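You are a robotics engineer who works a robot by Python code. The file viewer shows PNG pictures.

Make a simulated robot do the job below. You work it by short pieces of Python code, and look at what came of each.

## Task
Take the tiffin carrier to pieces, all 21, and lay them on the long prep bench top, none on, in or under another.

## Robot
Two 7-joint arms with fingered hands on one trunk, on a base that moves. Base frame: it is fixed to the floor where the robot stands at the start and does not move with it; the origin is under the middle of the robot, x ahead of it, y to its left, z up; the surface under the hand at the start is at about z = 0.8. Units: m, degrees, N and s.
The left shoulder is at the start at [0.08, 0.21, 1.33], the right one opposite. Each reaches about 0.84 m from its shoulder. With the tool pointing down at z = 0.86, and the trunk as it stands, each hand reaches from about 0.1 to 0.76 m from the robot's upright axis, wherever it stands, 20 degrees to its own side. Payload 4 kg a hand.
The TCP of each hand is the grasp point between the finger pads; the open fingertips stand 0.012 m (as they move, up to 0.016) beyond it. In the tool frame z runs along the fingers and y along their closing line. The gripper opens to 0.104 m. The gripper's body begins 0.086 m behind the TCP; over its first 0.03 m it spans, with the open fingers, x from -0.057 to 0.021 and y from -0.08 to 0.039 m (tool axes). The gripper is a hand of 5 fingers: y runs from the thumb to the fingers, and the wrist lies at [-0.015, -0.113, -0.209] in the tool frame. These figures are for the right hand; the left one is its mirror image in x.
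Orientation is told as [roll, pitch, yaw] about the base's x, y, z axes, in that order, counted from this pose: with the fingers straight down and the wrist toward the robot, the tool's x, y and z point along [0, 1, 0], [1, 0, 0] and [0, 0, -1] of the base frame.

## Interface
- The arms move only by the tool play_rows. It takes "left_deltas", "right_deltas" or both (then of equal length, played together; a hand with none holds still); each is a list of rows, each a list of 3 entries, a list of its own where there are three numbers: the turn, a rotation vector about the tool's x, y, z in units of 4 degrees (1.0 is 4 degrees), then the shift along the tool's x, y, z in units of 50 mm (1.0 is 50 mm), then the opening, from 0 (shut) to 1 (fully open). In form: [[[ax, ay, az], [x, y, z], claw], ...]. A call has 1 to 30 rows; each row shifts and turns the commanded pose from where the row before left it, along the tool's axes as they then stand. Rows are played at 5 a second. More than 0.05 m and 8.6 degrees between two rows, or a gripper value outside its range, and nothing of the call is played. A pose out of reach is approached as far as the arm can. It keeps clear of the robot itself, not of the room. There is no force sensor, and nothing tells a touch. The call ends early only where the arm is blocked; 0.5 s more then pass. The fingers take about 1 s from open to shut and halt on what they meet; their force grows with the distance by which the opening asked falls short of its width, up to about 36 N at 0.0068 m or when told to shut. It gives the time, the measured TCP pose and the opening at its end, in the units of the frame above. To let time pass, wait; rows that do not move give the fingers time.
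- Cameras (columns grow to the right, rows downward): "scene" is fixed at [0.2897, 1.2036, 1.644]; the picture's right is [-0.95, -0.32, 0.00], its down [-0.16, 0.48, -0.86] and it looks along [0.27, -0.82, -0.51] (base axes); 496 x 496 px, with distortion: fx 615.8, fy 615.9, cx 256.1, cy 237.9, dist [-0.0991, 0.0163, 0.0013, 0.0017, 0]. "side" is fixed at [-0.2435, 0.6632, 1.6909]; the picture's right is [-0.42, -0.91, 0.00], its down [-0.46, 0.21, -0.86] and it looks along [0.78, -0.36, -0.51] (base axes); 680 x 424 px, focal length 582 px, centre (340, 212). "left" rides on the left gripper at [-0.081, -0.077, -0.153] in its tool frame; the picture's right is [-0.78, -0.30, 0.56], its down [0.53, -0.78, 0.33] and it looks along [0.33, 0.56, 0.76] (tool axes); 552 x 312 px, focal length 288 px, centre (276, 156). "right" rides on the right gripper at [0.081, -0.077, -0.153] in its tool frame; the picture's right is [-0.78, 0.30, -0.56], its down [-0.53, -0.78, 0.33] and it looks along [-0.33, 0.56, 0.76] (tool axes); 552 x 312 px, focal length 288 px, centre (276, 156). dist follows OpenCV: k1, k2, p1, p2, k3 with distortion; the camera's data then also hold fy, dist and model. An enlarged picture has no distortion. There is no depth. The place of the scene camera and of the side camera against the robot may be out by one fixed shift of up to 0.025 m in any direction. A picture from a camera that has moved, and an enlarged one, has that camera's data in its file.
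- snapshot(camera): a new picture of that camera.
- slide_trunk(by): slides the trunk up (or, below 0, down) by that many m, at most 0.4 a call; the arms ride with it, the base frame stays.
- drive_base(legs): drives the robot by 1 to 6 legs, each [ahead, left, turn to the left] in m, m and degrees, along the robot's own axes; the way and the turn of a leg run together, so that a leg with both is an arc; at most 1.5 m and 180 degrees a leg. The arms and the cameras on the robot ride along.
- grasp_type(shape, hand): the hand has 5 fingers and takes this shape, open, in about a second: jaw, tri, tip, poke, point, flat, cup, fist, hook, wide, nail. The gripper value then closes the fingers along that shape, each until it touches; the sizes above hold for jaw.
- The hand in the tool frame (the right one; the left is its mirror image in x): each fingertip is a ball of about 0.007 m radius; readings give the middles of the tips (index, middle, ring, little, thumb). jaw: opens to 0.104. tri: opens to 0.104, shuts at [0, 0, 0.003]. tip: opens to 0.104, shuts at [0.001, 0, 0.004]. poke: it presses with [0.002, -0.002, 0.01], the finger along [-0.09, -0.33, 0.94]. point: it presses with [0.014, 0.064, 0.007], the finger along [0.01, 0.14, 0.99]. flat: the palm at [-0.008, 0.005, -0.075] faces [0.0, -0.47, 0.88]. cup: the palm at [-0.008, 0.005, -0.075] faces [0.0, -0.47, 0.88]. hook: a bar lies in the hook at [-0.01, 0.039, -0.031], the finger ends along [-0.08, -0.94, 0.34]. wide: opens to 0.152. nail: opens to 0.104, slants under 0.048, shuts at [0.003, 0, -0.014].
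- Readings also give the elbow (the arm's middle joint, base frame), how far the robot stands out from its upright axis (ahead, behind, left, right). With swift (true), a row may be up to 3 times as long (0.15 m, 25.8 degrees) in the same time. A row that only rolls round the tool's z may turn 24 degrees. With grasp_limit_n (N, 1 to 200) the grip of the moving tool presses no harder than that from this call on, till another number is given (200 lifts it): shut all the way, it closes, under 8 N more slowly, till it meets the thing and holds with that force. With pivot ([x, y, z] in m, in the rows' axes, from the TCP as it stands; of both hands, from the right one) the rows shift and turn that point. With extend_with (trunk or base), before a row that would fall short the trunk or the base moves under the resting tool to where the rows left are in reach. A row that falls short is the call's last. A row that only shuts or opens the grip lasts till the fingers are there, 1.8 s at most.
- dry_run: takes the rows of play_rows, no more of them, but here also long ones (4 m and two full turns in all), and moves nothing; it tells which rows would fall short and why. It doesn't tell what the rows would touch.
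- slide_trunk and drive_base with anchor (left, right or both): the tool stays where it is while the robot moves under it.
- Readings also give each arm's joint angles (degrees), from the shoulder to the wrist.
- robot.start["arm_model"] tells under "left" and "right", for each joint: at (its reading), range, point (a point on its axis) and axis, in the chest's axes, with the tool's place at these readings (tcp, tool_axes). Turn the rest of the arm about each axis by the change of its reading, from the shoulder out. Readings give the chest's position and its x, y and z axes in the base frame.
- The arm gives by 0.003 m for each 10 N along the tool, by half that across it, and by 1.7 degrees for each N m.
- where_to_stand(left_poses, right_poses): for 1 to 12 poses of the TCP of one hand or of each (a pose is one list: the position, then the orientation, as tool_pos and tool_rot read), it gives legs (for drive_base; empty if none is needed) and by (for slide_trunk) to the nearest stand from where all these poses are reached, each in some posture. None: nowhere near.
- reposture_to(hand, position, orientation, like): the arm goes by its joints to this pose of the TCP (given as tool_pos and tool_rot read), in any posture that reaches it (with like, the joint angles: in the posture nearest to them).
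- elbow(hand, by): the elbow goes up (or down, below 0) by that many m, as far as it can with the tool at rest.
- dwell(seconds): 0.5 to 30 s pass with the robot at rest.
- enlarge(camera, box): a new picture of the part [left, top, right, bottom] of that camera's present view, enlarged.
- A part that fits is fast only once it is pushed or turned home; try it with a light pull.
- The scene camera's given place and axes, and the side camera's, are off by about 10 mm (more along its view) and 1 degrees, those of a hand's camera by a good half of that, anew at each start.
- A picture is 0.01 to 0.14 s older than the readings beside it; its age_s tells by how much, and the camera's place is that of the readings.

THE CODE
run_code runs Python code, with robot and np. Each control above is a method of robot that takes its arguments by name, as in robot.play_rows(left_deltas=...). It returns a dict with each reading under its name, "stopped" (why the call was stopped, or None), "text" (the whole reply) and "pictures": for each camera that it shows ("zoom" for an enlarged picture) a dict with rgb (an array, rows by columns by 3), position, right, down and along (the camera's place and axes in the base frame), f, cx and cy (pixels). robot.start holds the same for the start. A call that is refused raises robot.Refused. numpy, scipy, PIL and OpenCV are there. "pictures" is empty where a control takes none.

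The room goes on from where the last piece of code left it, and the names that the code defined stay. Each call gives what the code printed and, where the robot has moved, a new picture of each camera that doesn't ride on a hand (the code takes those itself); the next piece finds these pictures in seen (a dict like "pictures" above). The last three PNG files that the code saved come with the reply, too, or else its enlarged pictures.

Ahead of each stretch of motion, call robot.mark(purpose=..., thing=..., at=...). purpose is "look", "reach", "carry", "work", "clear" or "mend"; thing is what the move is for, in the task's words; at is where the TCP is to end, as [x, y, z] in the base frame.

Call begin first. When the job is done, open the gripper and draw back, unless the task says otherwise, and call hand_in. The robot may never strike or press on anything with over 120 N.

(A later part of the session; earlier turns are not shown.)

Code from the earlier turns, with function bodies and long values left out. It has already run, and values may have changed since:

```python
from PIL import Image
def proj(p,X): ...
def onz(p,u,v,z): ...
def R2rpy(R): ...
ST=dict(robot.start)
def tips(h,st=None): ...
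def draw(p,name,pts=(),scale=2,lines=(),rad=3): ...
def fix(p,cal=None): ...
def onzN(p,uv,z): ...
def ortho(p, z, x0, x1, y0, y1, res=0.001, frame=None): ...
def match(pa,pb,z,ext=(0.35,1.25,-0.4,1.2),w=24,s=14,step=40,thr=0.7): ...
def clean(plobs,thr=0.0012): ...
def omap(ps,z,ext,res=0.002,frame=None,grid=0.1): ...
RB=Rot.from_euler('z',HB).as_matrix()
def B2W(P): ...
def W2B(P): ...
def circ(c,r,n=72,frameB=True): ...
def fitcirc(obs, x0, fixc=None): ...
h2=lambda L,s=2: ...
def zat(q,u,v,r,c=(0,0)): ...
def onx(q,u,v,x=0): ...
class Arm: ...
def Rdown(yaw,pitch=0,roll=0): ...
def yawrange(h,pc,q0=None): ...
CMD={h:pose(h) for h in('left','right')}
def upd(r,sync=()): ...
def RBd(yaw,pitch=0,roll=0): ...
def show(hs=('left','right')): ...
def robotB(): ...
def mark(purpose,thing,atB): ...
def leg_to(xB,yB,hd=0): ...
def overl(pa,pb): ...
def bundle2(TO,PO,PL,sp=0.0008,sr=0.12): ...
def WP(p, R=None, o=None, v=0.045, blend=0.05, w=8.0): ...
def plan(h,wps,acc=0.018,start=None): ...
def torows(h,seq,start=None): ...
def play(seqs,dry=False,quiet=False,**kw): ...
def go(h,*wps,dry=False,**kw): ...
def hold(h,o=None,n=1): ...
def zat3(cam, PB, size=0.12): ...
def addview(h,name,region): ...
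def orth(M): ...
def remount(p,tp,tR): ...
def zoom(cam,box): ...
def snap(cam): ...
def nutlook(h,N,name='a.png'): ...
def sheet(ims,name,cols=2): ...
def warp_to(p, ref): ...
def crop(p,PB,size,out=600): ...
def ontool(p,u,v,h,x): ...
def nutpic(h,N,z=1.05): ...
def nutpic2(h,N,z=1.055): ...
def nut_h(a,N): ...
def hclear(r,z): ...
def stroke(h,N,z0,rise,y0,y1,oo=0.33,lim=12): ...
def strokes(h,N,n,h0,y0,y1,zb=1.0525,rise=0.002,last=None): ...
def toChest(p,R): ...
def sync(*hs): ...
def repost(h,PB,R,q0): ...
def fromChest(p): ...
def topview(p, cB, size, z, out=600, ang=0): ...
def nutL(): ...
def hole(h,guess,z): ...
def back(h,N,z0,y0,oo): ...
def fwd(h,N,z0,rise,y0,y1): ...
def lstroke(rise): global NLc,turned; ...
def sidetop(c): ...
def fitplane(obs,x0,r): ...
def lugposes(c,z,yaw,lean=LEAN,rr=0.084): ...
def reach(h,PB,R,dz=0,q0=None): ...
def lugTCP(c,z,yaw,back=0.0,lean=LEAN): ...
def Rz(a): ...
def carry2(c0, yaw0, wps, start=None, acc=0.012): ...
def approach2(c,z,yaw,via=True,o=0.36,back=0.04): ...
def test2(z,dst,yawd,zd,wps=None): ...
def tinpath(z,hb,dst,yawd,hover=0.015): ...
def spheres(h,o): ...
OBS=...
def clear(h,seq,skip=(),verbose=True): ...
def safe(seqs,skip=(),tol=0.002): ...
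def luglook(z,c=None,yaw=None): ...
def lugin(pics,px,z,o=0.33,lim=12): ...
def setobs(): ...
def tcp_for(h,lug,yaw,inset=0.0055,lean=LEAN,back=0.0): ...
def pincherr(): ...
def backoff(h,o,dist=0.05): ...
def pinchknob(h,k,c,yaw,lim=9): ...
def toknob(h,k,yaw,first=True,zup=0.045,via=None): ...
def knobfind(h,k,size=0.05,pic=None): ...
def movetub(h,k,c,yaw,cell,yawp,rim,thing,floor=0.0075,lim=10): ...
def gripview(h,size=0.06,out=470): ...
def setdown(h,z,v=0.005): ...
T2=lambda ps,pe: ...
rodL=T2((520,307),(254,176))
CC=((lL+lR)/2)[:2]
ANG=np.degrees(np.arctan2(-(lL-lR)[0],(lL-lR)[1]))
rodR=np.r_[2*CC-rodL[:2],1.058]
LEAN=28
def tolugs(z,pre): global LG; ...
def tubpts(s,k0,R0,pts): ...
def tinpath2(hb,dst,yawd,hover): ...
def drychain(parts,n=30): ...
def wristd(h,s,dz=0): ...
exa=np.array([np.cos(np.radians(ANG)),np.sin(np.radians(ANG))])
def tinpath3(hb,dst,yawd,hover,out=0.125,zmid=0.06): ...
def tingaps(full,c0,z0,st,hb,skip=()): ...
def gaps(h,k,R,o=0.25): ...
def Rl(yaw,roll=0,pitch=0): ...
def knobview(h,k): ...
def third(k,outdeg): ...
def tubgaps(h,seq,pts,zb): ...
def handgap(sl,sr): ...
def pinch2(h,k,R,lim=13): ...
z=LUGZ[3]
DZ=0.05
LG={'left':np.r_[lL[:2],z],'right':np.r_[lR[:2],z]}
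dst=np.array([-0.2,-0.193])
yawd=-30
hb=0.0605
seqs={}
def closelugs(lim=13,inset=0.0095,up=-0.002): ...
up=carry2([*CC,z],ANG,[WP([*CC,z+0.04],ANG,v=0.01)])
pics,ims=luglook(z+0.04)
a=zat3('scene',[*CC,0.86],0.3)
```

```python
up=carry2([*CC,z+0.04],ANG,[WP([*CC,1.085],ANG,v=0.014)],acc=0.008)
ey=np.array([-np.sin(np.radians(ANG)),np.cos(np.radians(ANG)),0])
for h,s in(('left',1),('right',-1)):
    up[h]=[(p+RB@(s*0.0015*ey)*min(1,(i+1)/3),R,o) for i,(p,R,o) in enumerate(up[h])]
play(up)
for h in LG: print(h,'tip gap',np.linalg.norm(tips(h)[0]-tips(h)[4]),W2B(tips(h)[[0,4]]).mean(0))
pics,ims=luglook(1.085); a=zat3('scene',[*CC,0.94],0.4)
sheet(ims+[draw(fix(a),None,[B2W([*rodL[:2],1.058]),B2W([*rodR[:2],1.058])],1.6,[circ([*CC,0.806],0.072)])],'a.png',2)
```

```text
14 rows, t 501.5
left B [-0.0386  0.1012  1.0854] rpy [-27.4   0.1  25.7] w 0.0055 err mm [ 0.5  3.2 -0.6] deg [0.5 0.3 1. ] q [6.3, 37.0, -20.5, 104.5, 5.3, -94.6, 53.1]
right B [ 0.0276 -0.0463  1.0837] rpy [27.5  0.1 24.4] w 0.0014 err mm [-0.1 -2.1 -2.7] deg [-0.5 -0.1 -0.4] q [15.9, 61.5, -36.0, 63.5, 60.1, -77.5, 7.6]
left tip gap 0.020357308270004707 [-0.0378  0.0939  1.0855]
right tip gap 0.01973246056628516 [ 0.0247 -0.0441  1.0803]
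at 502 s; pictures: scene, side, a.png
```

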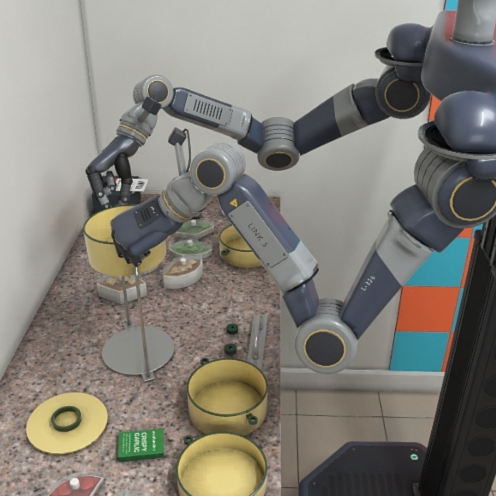

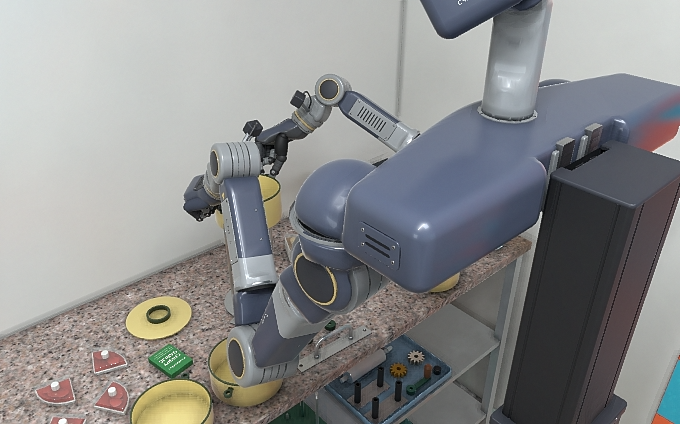

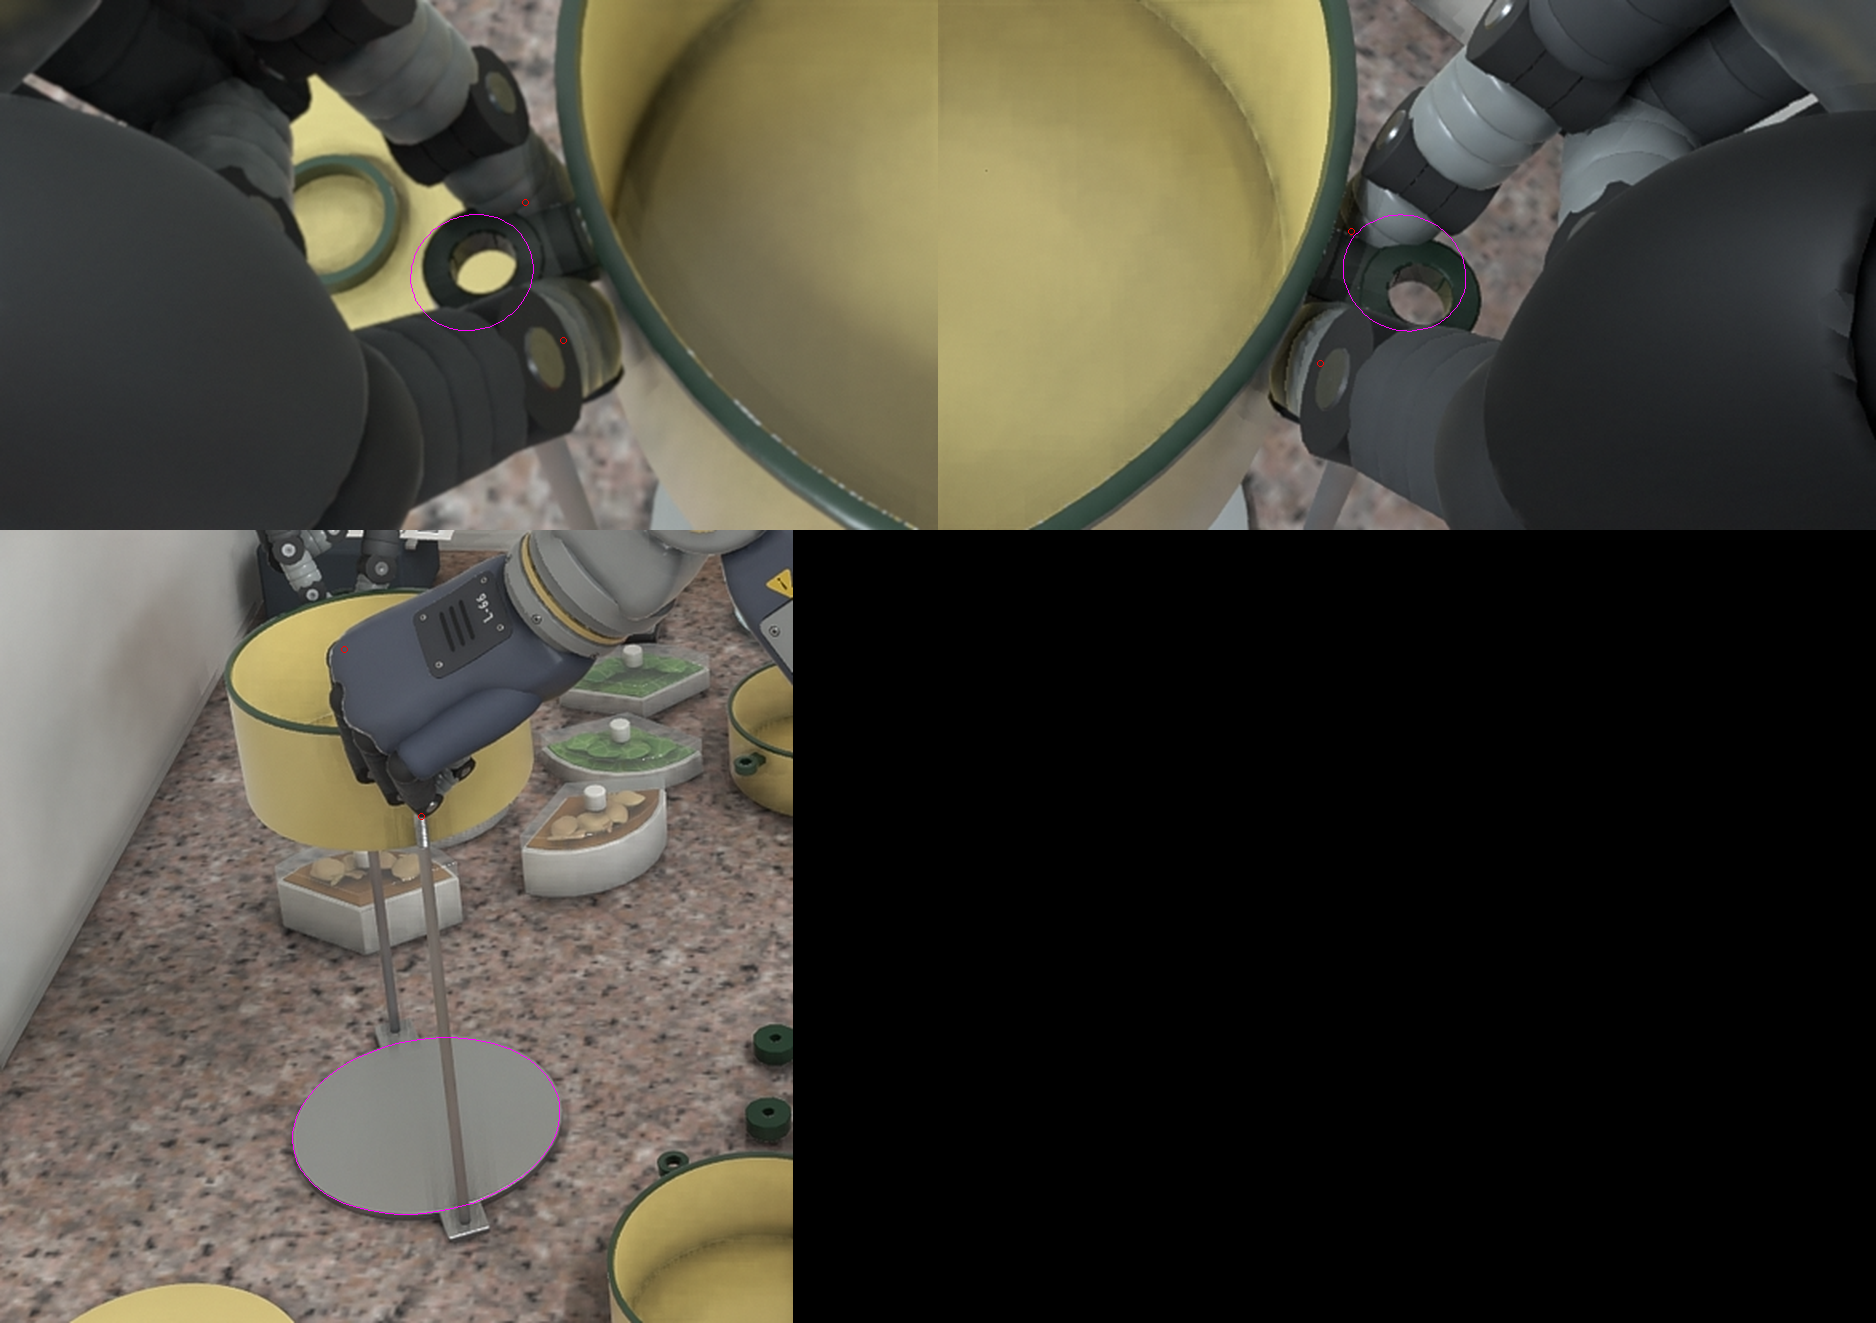

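```python
c0=CC-0.002*ey[:2]; st={h:(*CMD[h],0.0) for h in LG}
wps=tinpath3(hb,dst,yawd,0.011,out=0.135,zmid=0.08)[1:]; wps[0]=WP([*(CC-0.135*exa),1.085],ANG,v=0.02,blend=0.055,w=4)
full=carry2([*c0,1.085],ANG,wps,acc=0.008)
tingaps(full,c0,1.085,st,hb); assert safe(full); print(len(full['left']))
play(full)
for h in LG: print(h,'tip gap',np.linalg.norm(tips(h)[0]-tips(h)[4]),W2B(tips(h)[[0,4]]).mean(0))
pics,ims=luglook(0.8+hb+0.011,dst,yawd); a=zat3('scene',[*dst,0.83],0.35)
sheet(ims+[draw(fix(a),None,[],1.4,[circ([*dst,0.8],0.0675)]),draw(fix(snap('left')),None,[],1.6)],'a.png',2)
```

```text
tin gaps {'rodL': 0.015, 'rodR': 0.012, 'tin2': 0.022, 't4a': 0.022}
left near: {}
right near: {}
24
24 rows, t 506.8
left B [-0.1593 -0.1215  0.8734] rpy [-27.5   0.  -29.4] w 0.005 err mm [1.2 0.5 0.9] deg [ 0.4 -0.2  0.6] q [-3.0, 20.0, -35.1, 81.1, 30.6, -56.4, 13.3]
right B [-0.2402 -0.2571  0.8723] rpy [ 27.8  -0.1 -30.1] w 0.0021 err mm [-2.1  1.4 -0.6] deg [-0.2  0.  -0.2] q [67.6, -28.3, -21.1, 117.6, 27.8, -63.8, -18.0]
left tip gap 0.019938405151867043 [-0.1634 -0.1256  0.872 ]
right tip gap 0.01898473070654415 [-0.2398 -0.2538  0.869 ]
at 507 s; pictures: scene, side, a.png
```

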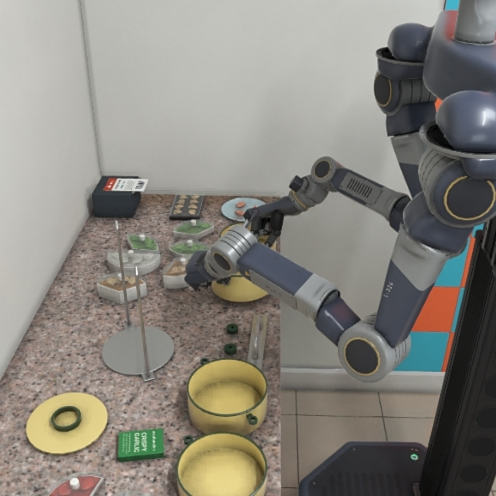

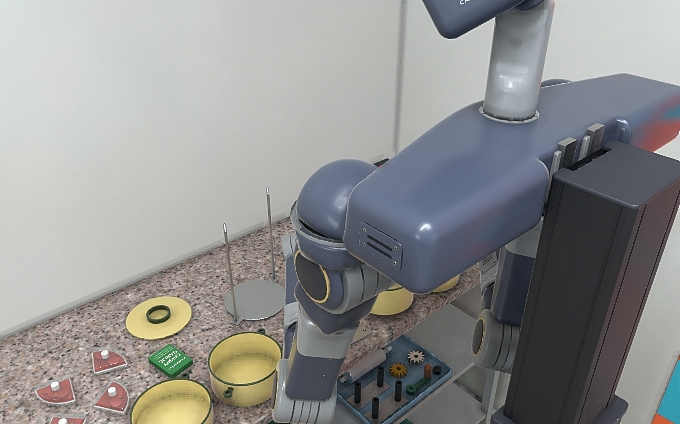

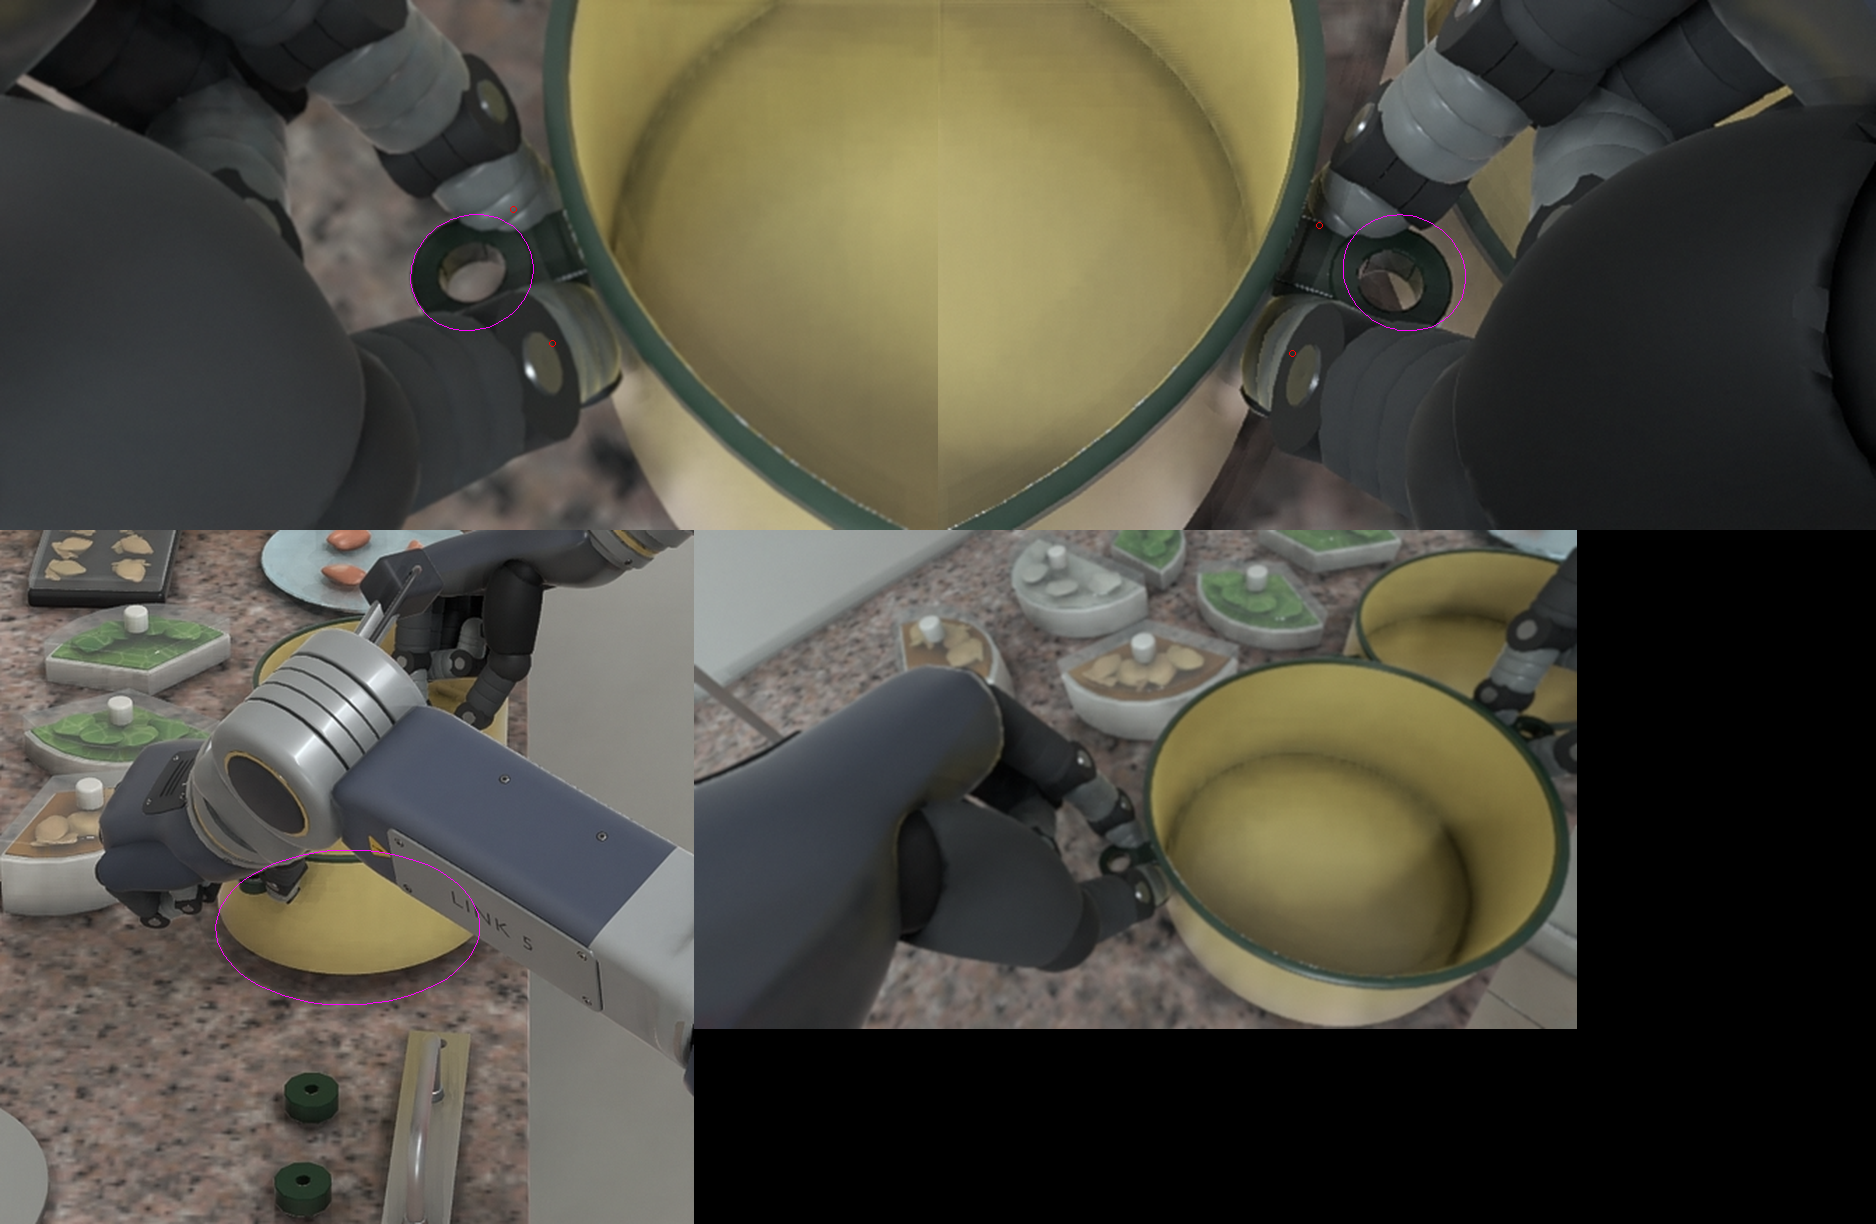

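```python
c=(W2B(tips('left')[[0,4]]).mean(0)+W2B(tips('right')[[0,4]]).mean(0))/2; print(c)
for zz in(0.8,0.81,0.812,0.814,0.816,0.818):
    uv=proj(fix(a),circ([dst[0]-0.001,dst[1]+0.001,zz],0.0672))*1.4; print(zz,uv[:,1].max()+530)
# same reading for tin 3, which stands on the bench
a3=zat3('scene',[-0.2085,-0.3535,0.8],0.2)
zc=0.8+hb+0.011
play(carry2([*dst,zc],yawd,[WP([*dst,zc-0.0135],yawd,v=0.005)]))
for h in LG: print(h,W2B(tips(h)[[0,4]]).mean(0))
a=zat3('scene',[*dst,0.81],0.2); b=zat3('side',[*dst,0.81],0.2)
sheet([draw(fix(a),None,[],1.4,[circ([dst[0]-0.001,dst[1]+0.001,0.8],0.0672)]),draw(fix(b),None,[],1.4,[circ([dst[0]-0.001,dst[1]+0.001,0.8],0.0672)])],'a.png',2)
```

```text
[-0.2016 -0.1897  0.8705]
0.8 1005.8499738190594
0.81 989.505695629412
0.812 986.2219673976667
0.814 982.9332552996891
0.816 979.6395479804949
0.818 976.3408340505805
3 rows, t 507.9
left B [-0.1596 -0.1229  0.8583] rpy [-27.8  -0.1 -29.8] w 0.0048 err mm [ 0.9 -0.9 -0.7] deg [ 0.1 -0.2  0.2] q [-3.2, 19.8, -35.1, 78.5, 32.1, -54.1, 11.2]
right B [-0.2401 -0.2585  0.8585] rpy [ 28.   -0.3 -30. ] w 0.0021 err mm [-2.   0.  -0.9] deg [-0.2 -0.3 -0. ] q [67.3, -28.1, -20.6, 114.9, 29.0, -61.8, -19.7]
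left [-0.1616 -0.124   0.8557]
right [-0.2397 -0.2552  0.8552]
at 508 s; pictures: scene, side, a.png
```

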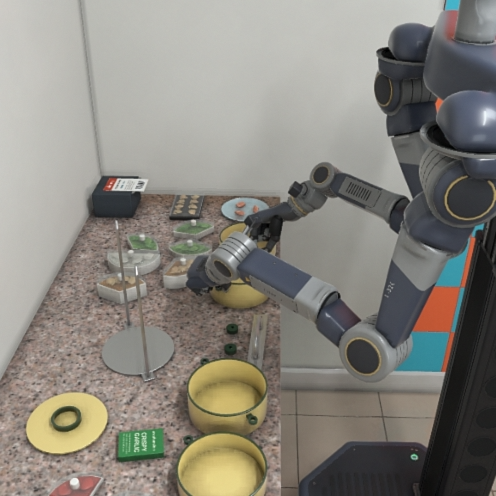

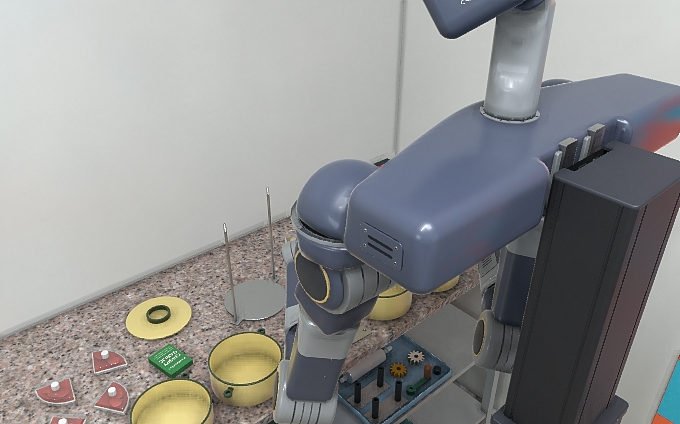

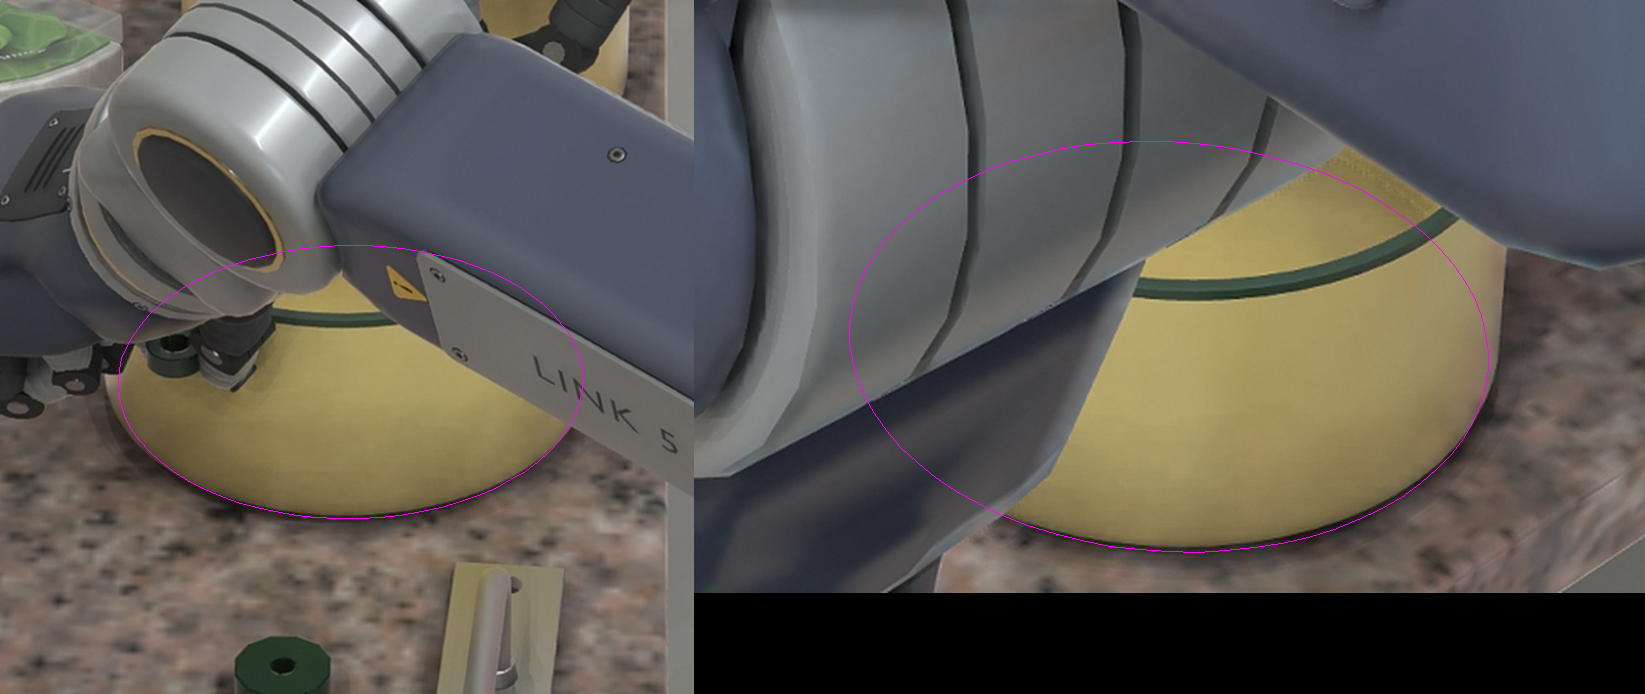

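```python
zc2=zc-0.0135
play(carry2([*dst,zc2],yawd,[WP([*dst,zc2-0.0025],yawd,v=0.004)]))
OBS['tin4']=(*dst,0.069,0.868)
hl,sl0,wl=backoff('left',0.3,0.08); hr,sr0,wr=backoff('right',0.3,0.08)
wl['b']=wr['b']=0.04
sl=hl+plan('left',[wl,WP([-0.2,0.22,1.08],Rl(0,-15),1.0)],start=sl0)
sr=hr+plan('right',[wr,WP([-0.2,-0.3,1.08],Rl(0,15),1.0)],start=sr0)
clear('left',sl[3:]); clear('right',sr[3:])
assert safe({'left':sl,'right':sr},skip=('tin4',)); print(handgap(sl,sr))
mark('clear','bottom tin',[-0.2,0.22,1.08])
play({'left':sl,'right':sr})
PL=snap('left'); PR=snap('right'); PS=snap('scene'); PD=snap('side')
sheet([draw(fix(PL),None,[],1.7),draw(fix(PR),None,[],1.7)],'a.png',2)
```

```text
1 rows, t 508.6
left B [-0.1595 -0.1221  0.8562] rpy [-27.8  -0.2 -29.8] w 0.0038 err mm [ 1.1 -0.1 -0.3] deg [ 0.1 -0.3  0.2] q [-3.2, 19.7, -35.1, 78.2, 32.3, -53.8, 10.8]
right B [-0.2397 -0.2594  0.8578] rpy [ 28.   -0.4 -30. ] w 0.0022 err mm [-1.5 -0.8  0.9] deg [-0.2 -0.3 -0. ] q [67.2, -28.0, -20.5, 114.6, 29.2, -61.5, -19.8]
left near: {}
right near: {}
left near: {}
right near: {'tin2': (0.0088, 0, 1)}
(np.float64(0.106), 0)
14 rows, t 512.8
left B [-0.1997  0.2191  1.0809] rpy [-15.   -0.1  -0.2] w 0.0934 err mm [ 0.3 -0.9  0.9] deg [-0.  -0.1 -0.1] q [34.2, 25.9, -14.5, 128.8, 33.2, -115.7, 10.6]
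right B [-0.2017 -0.2985  1.0785] rpy [14.9  0.1  0.3] w 0.0936 err mm [-1.7  1.5 -1.5] deg [-0.1  0.1  0.3] q [60.8, 31.6, -27.6, 121.4, 48.4, -111.0, 5.4]
at 513 s; pictures: scene, side, a.png
```

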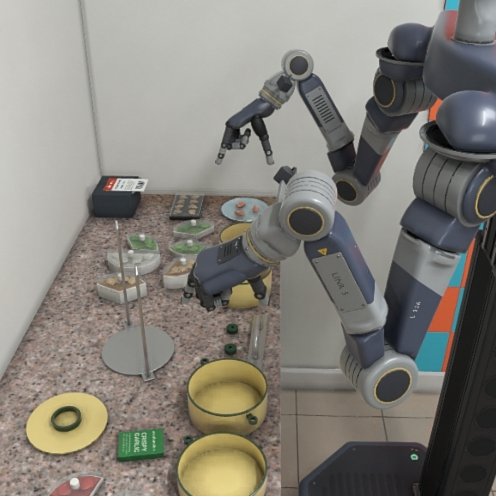

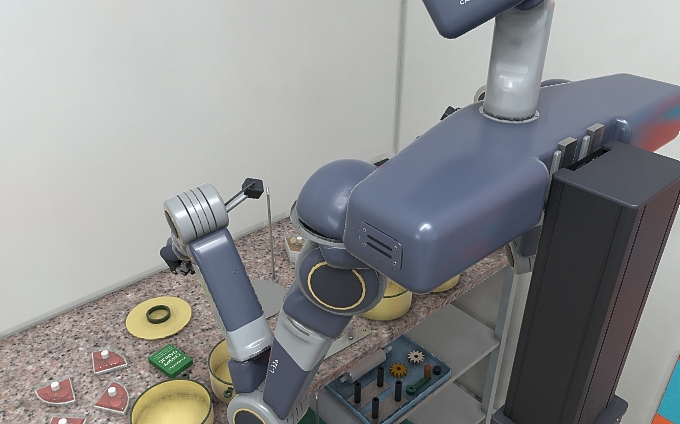

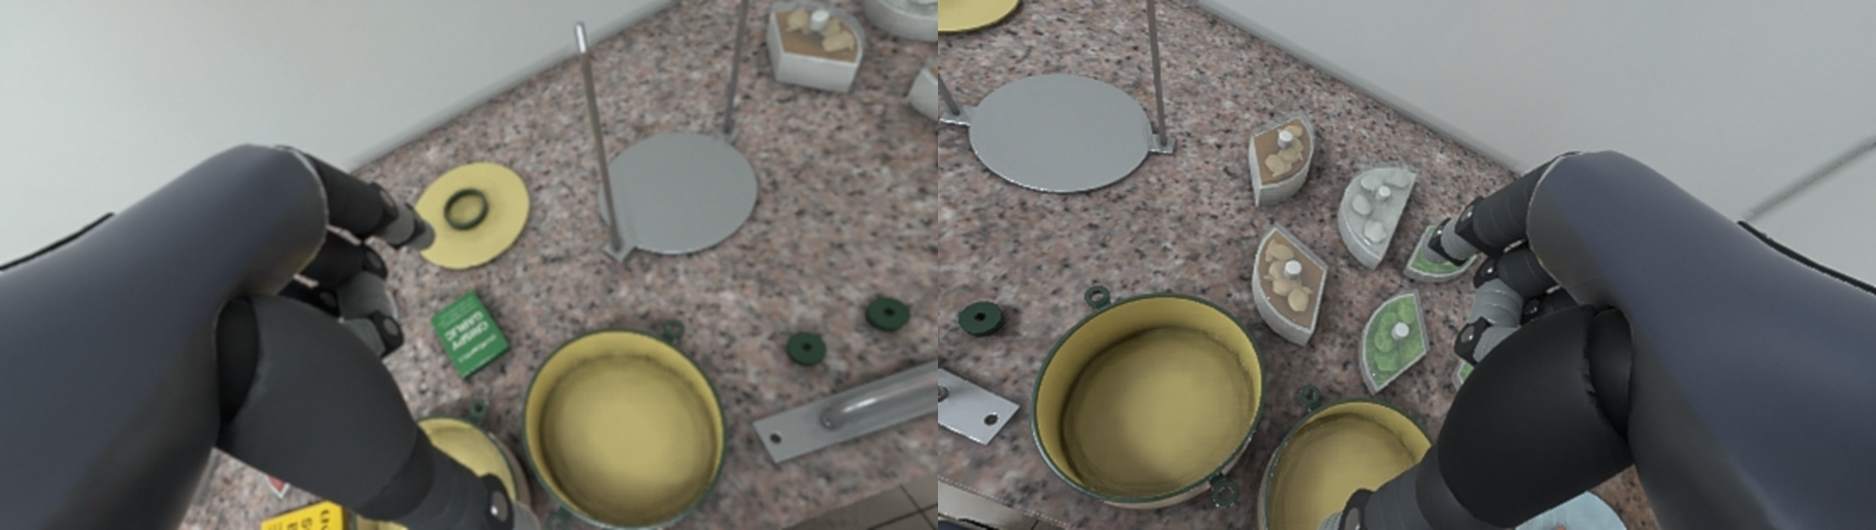

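```python
S0=robot.start['pictures']
def im(p,s): I=Image.fromarray(p['rgb'].astype(np.uint8)); return I.resize((int(I.width*s),int(I.height*s)),Image.LANCZOS)
z1=zat3('scene',[-0.04,-0.33,0.82],0.5); z2=zat3('side',[-0.07,0.35,0.81],0.45)
sheet([im(S0['scene'],1.25),im(PS,1.25),im(z1,1.25)],'a.png',3)
sheet([im(S0['side'],1.35),im(PD,1.35),im(z2,1.35),omap([PL,PR],0.8,(-0.32,0.26,-0.5,0.4),0.001,1,0)],'b.png',2)
print(ST['left_grip_width'],ST['right_grip_width'])
```

```text
0.0934 0.0936
at 515 s; pictures: a.png, b.png
```

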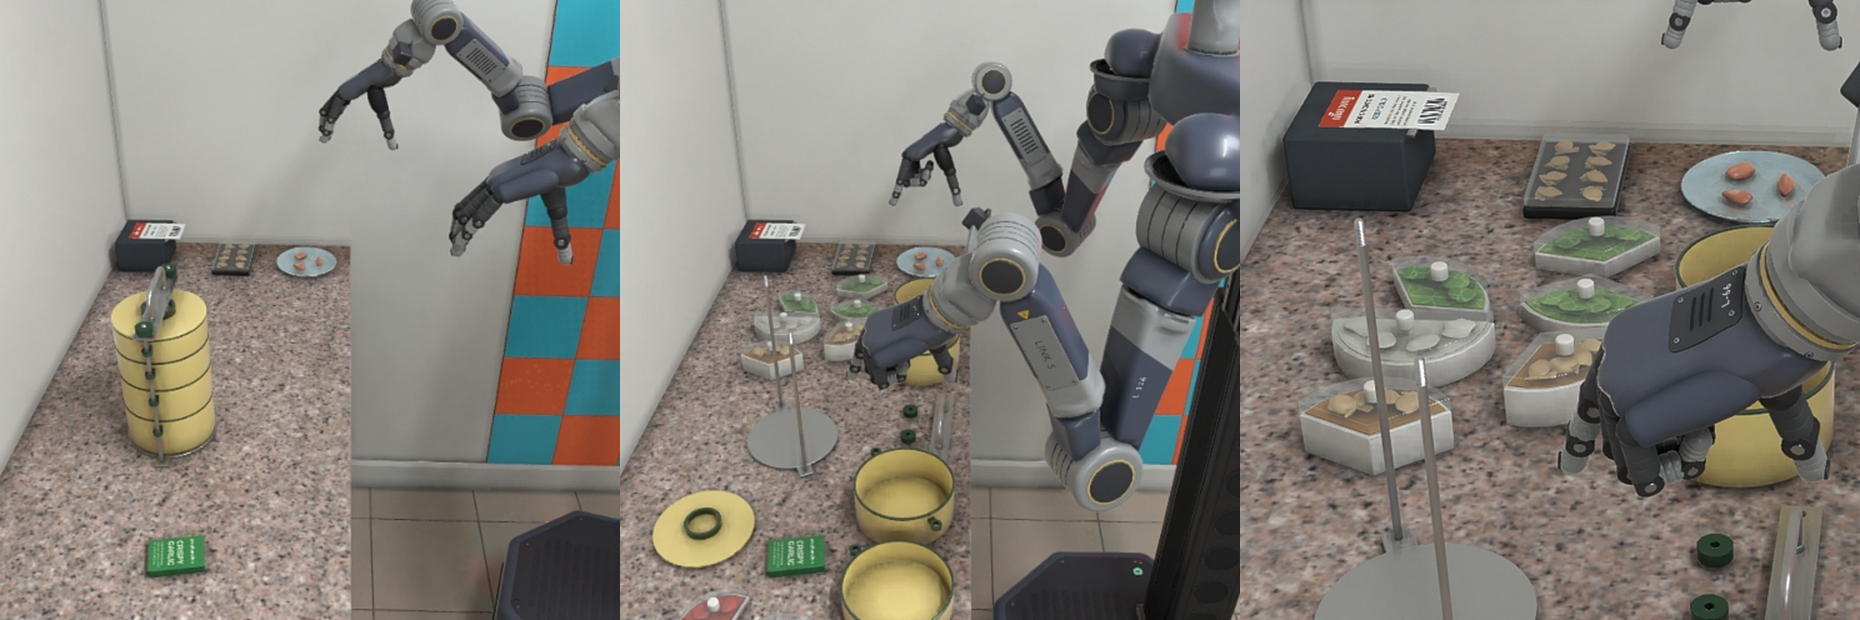

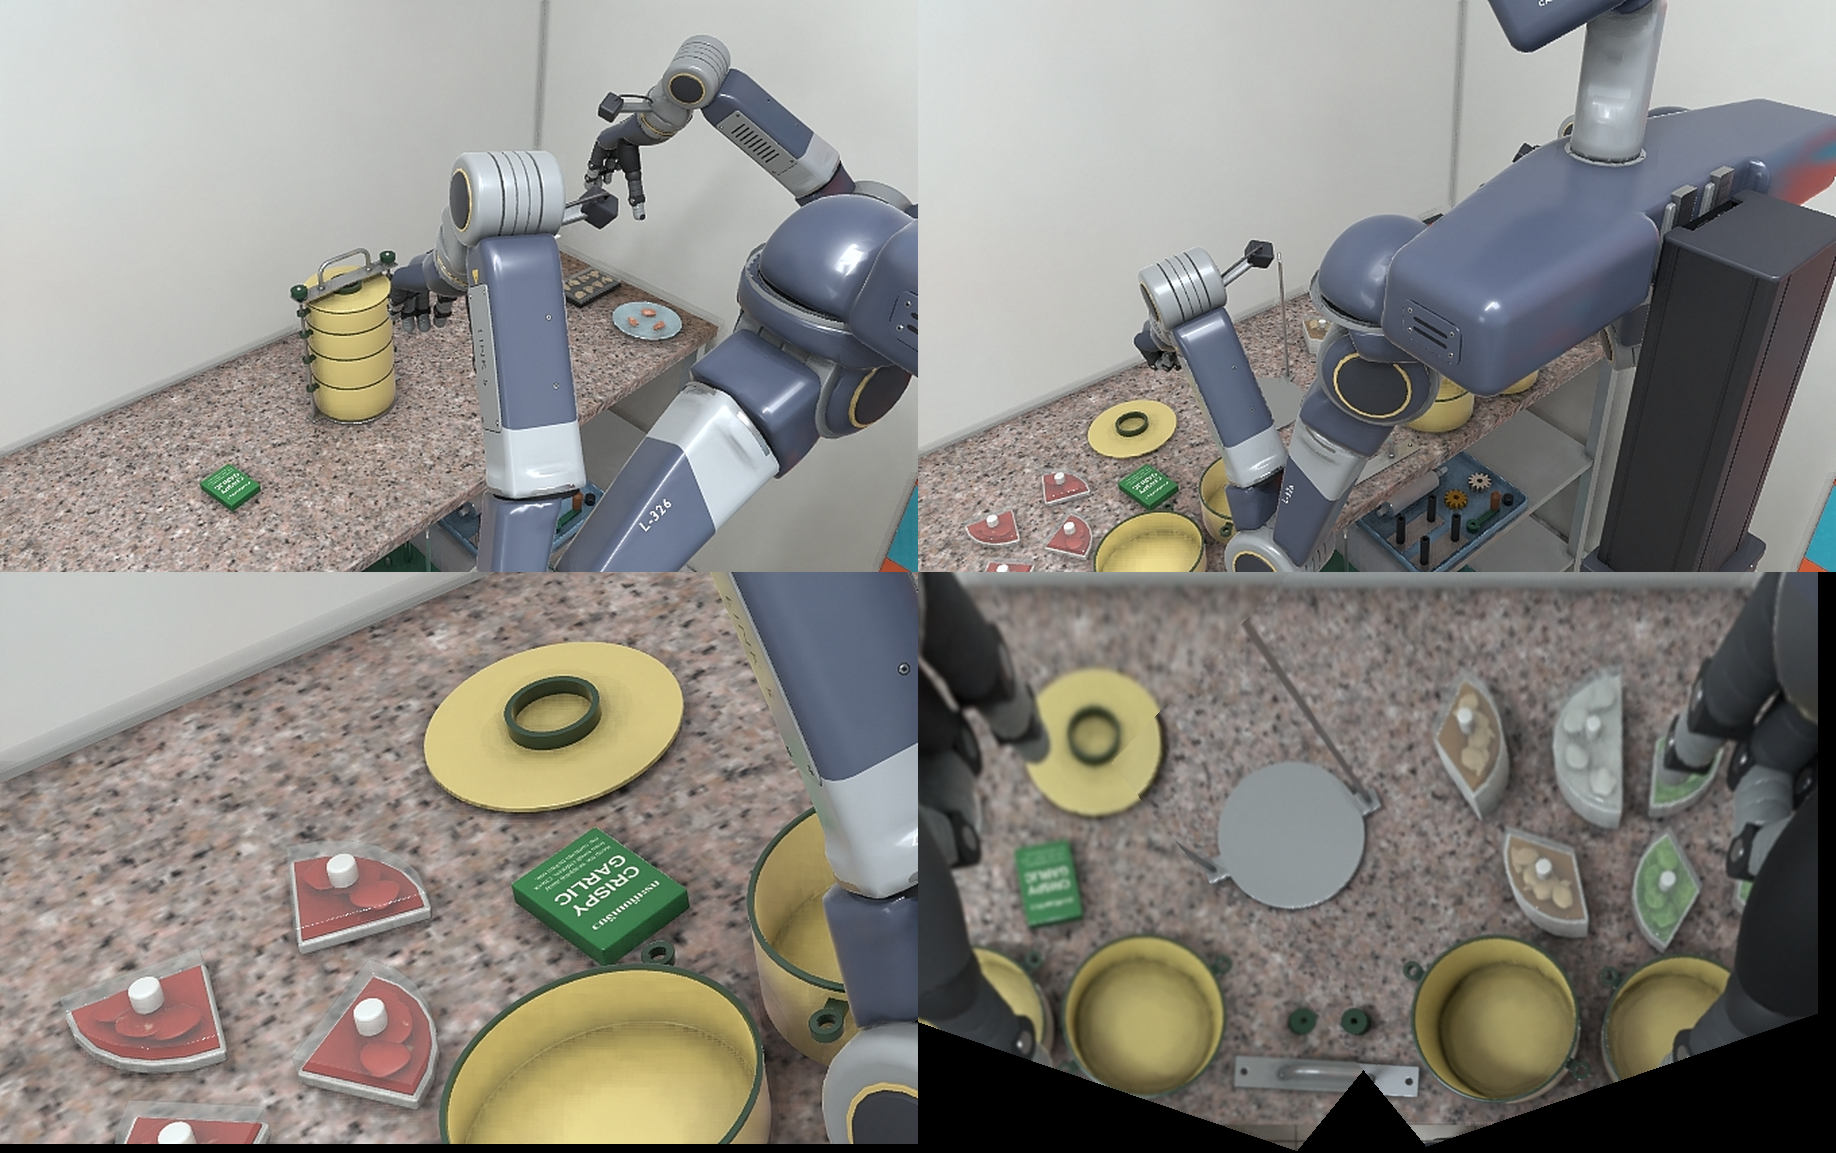

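Request:
hand_in()

```text
Handed in.
```

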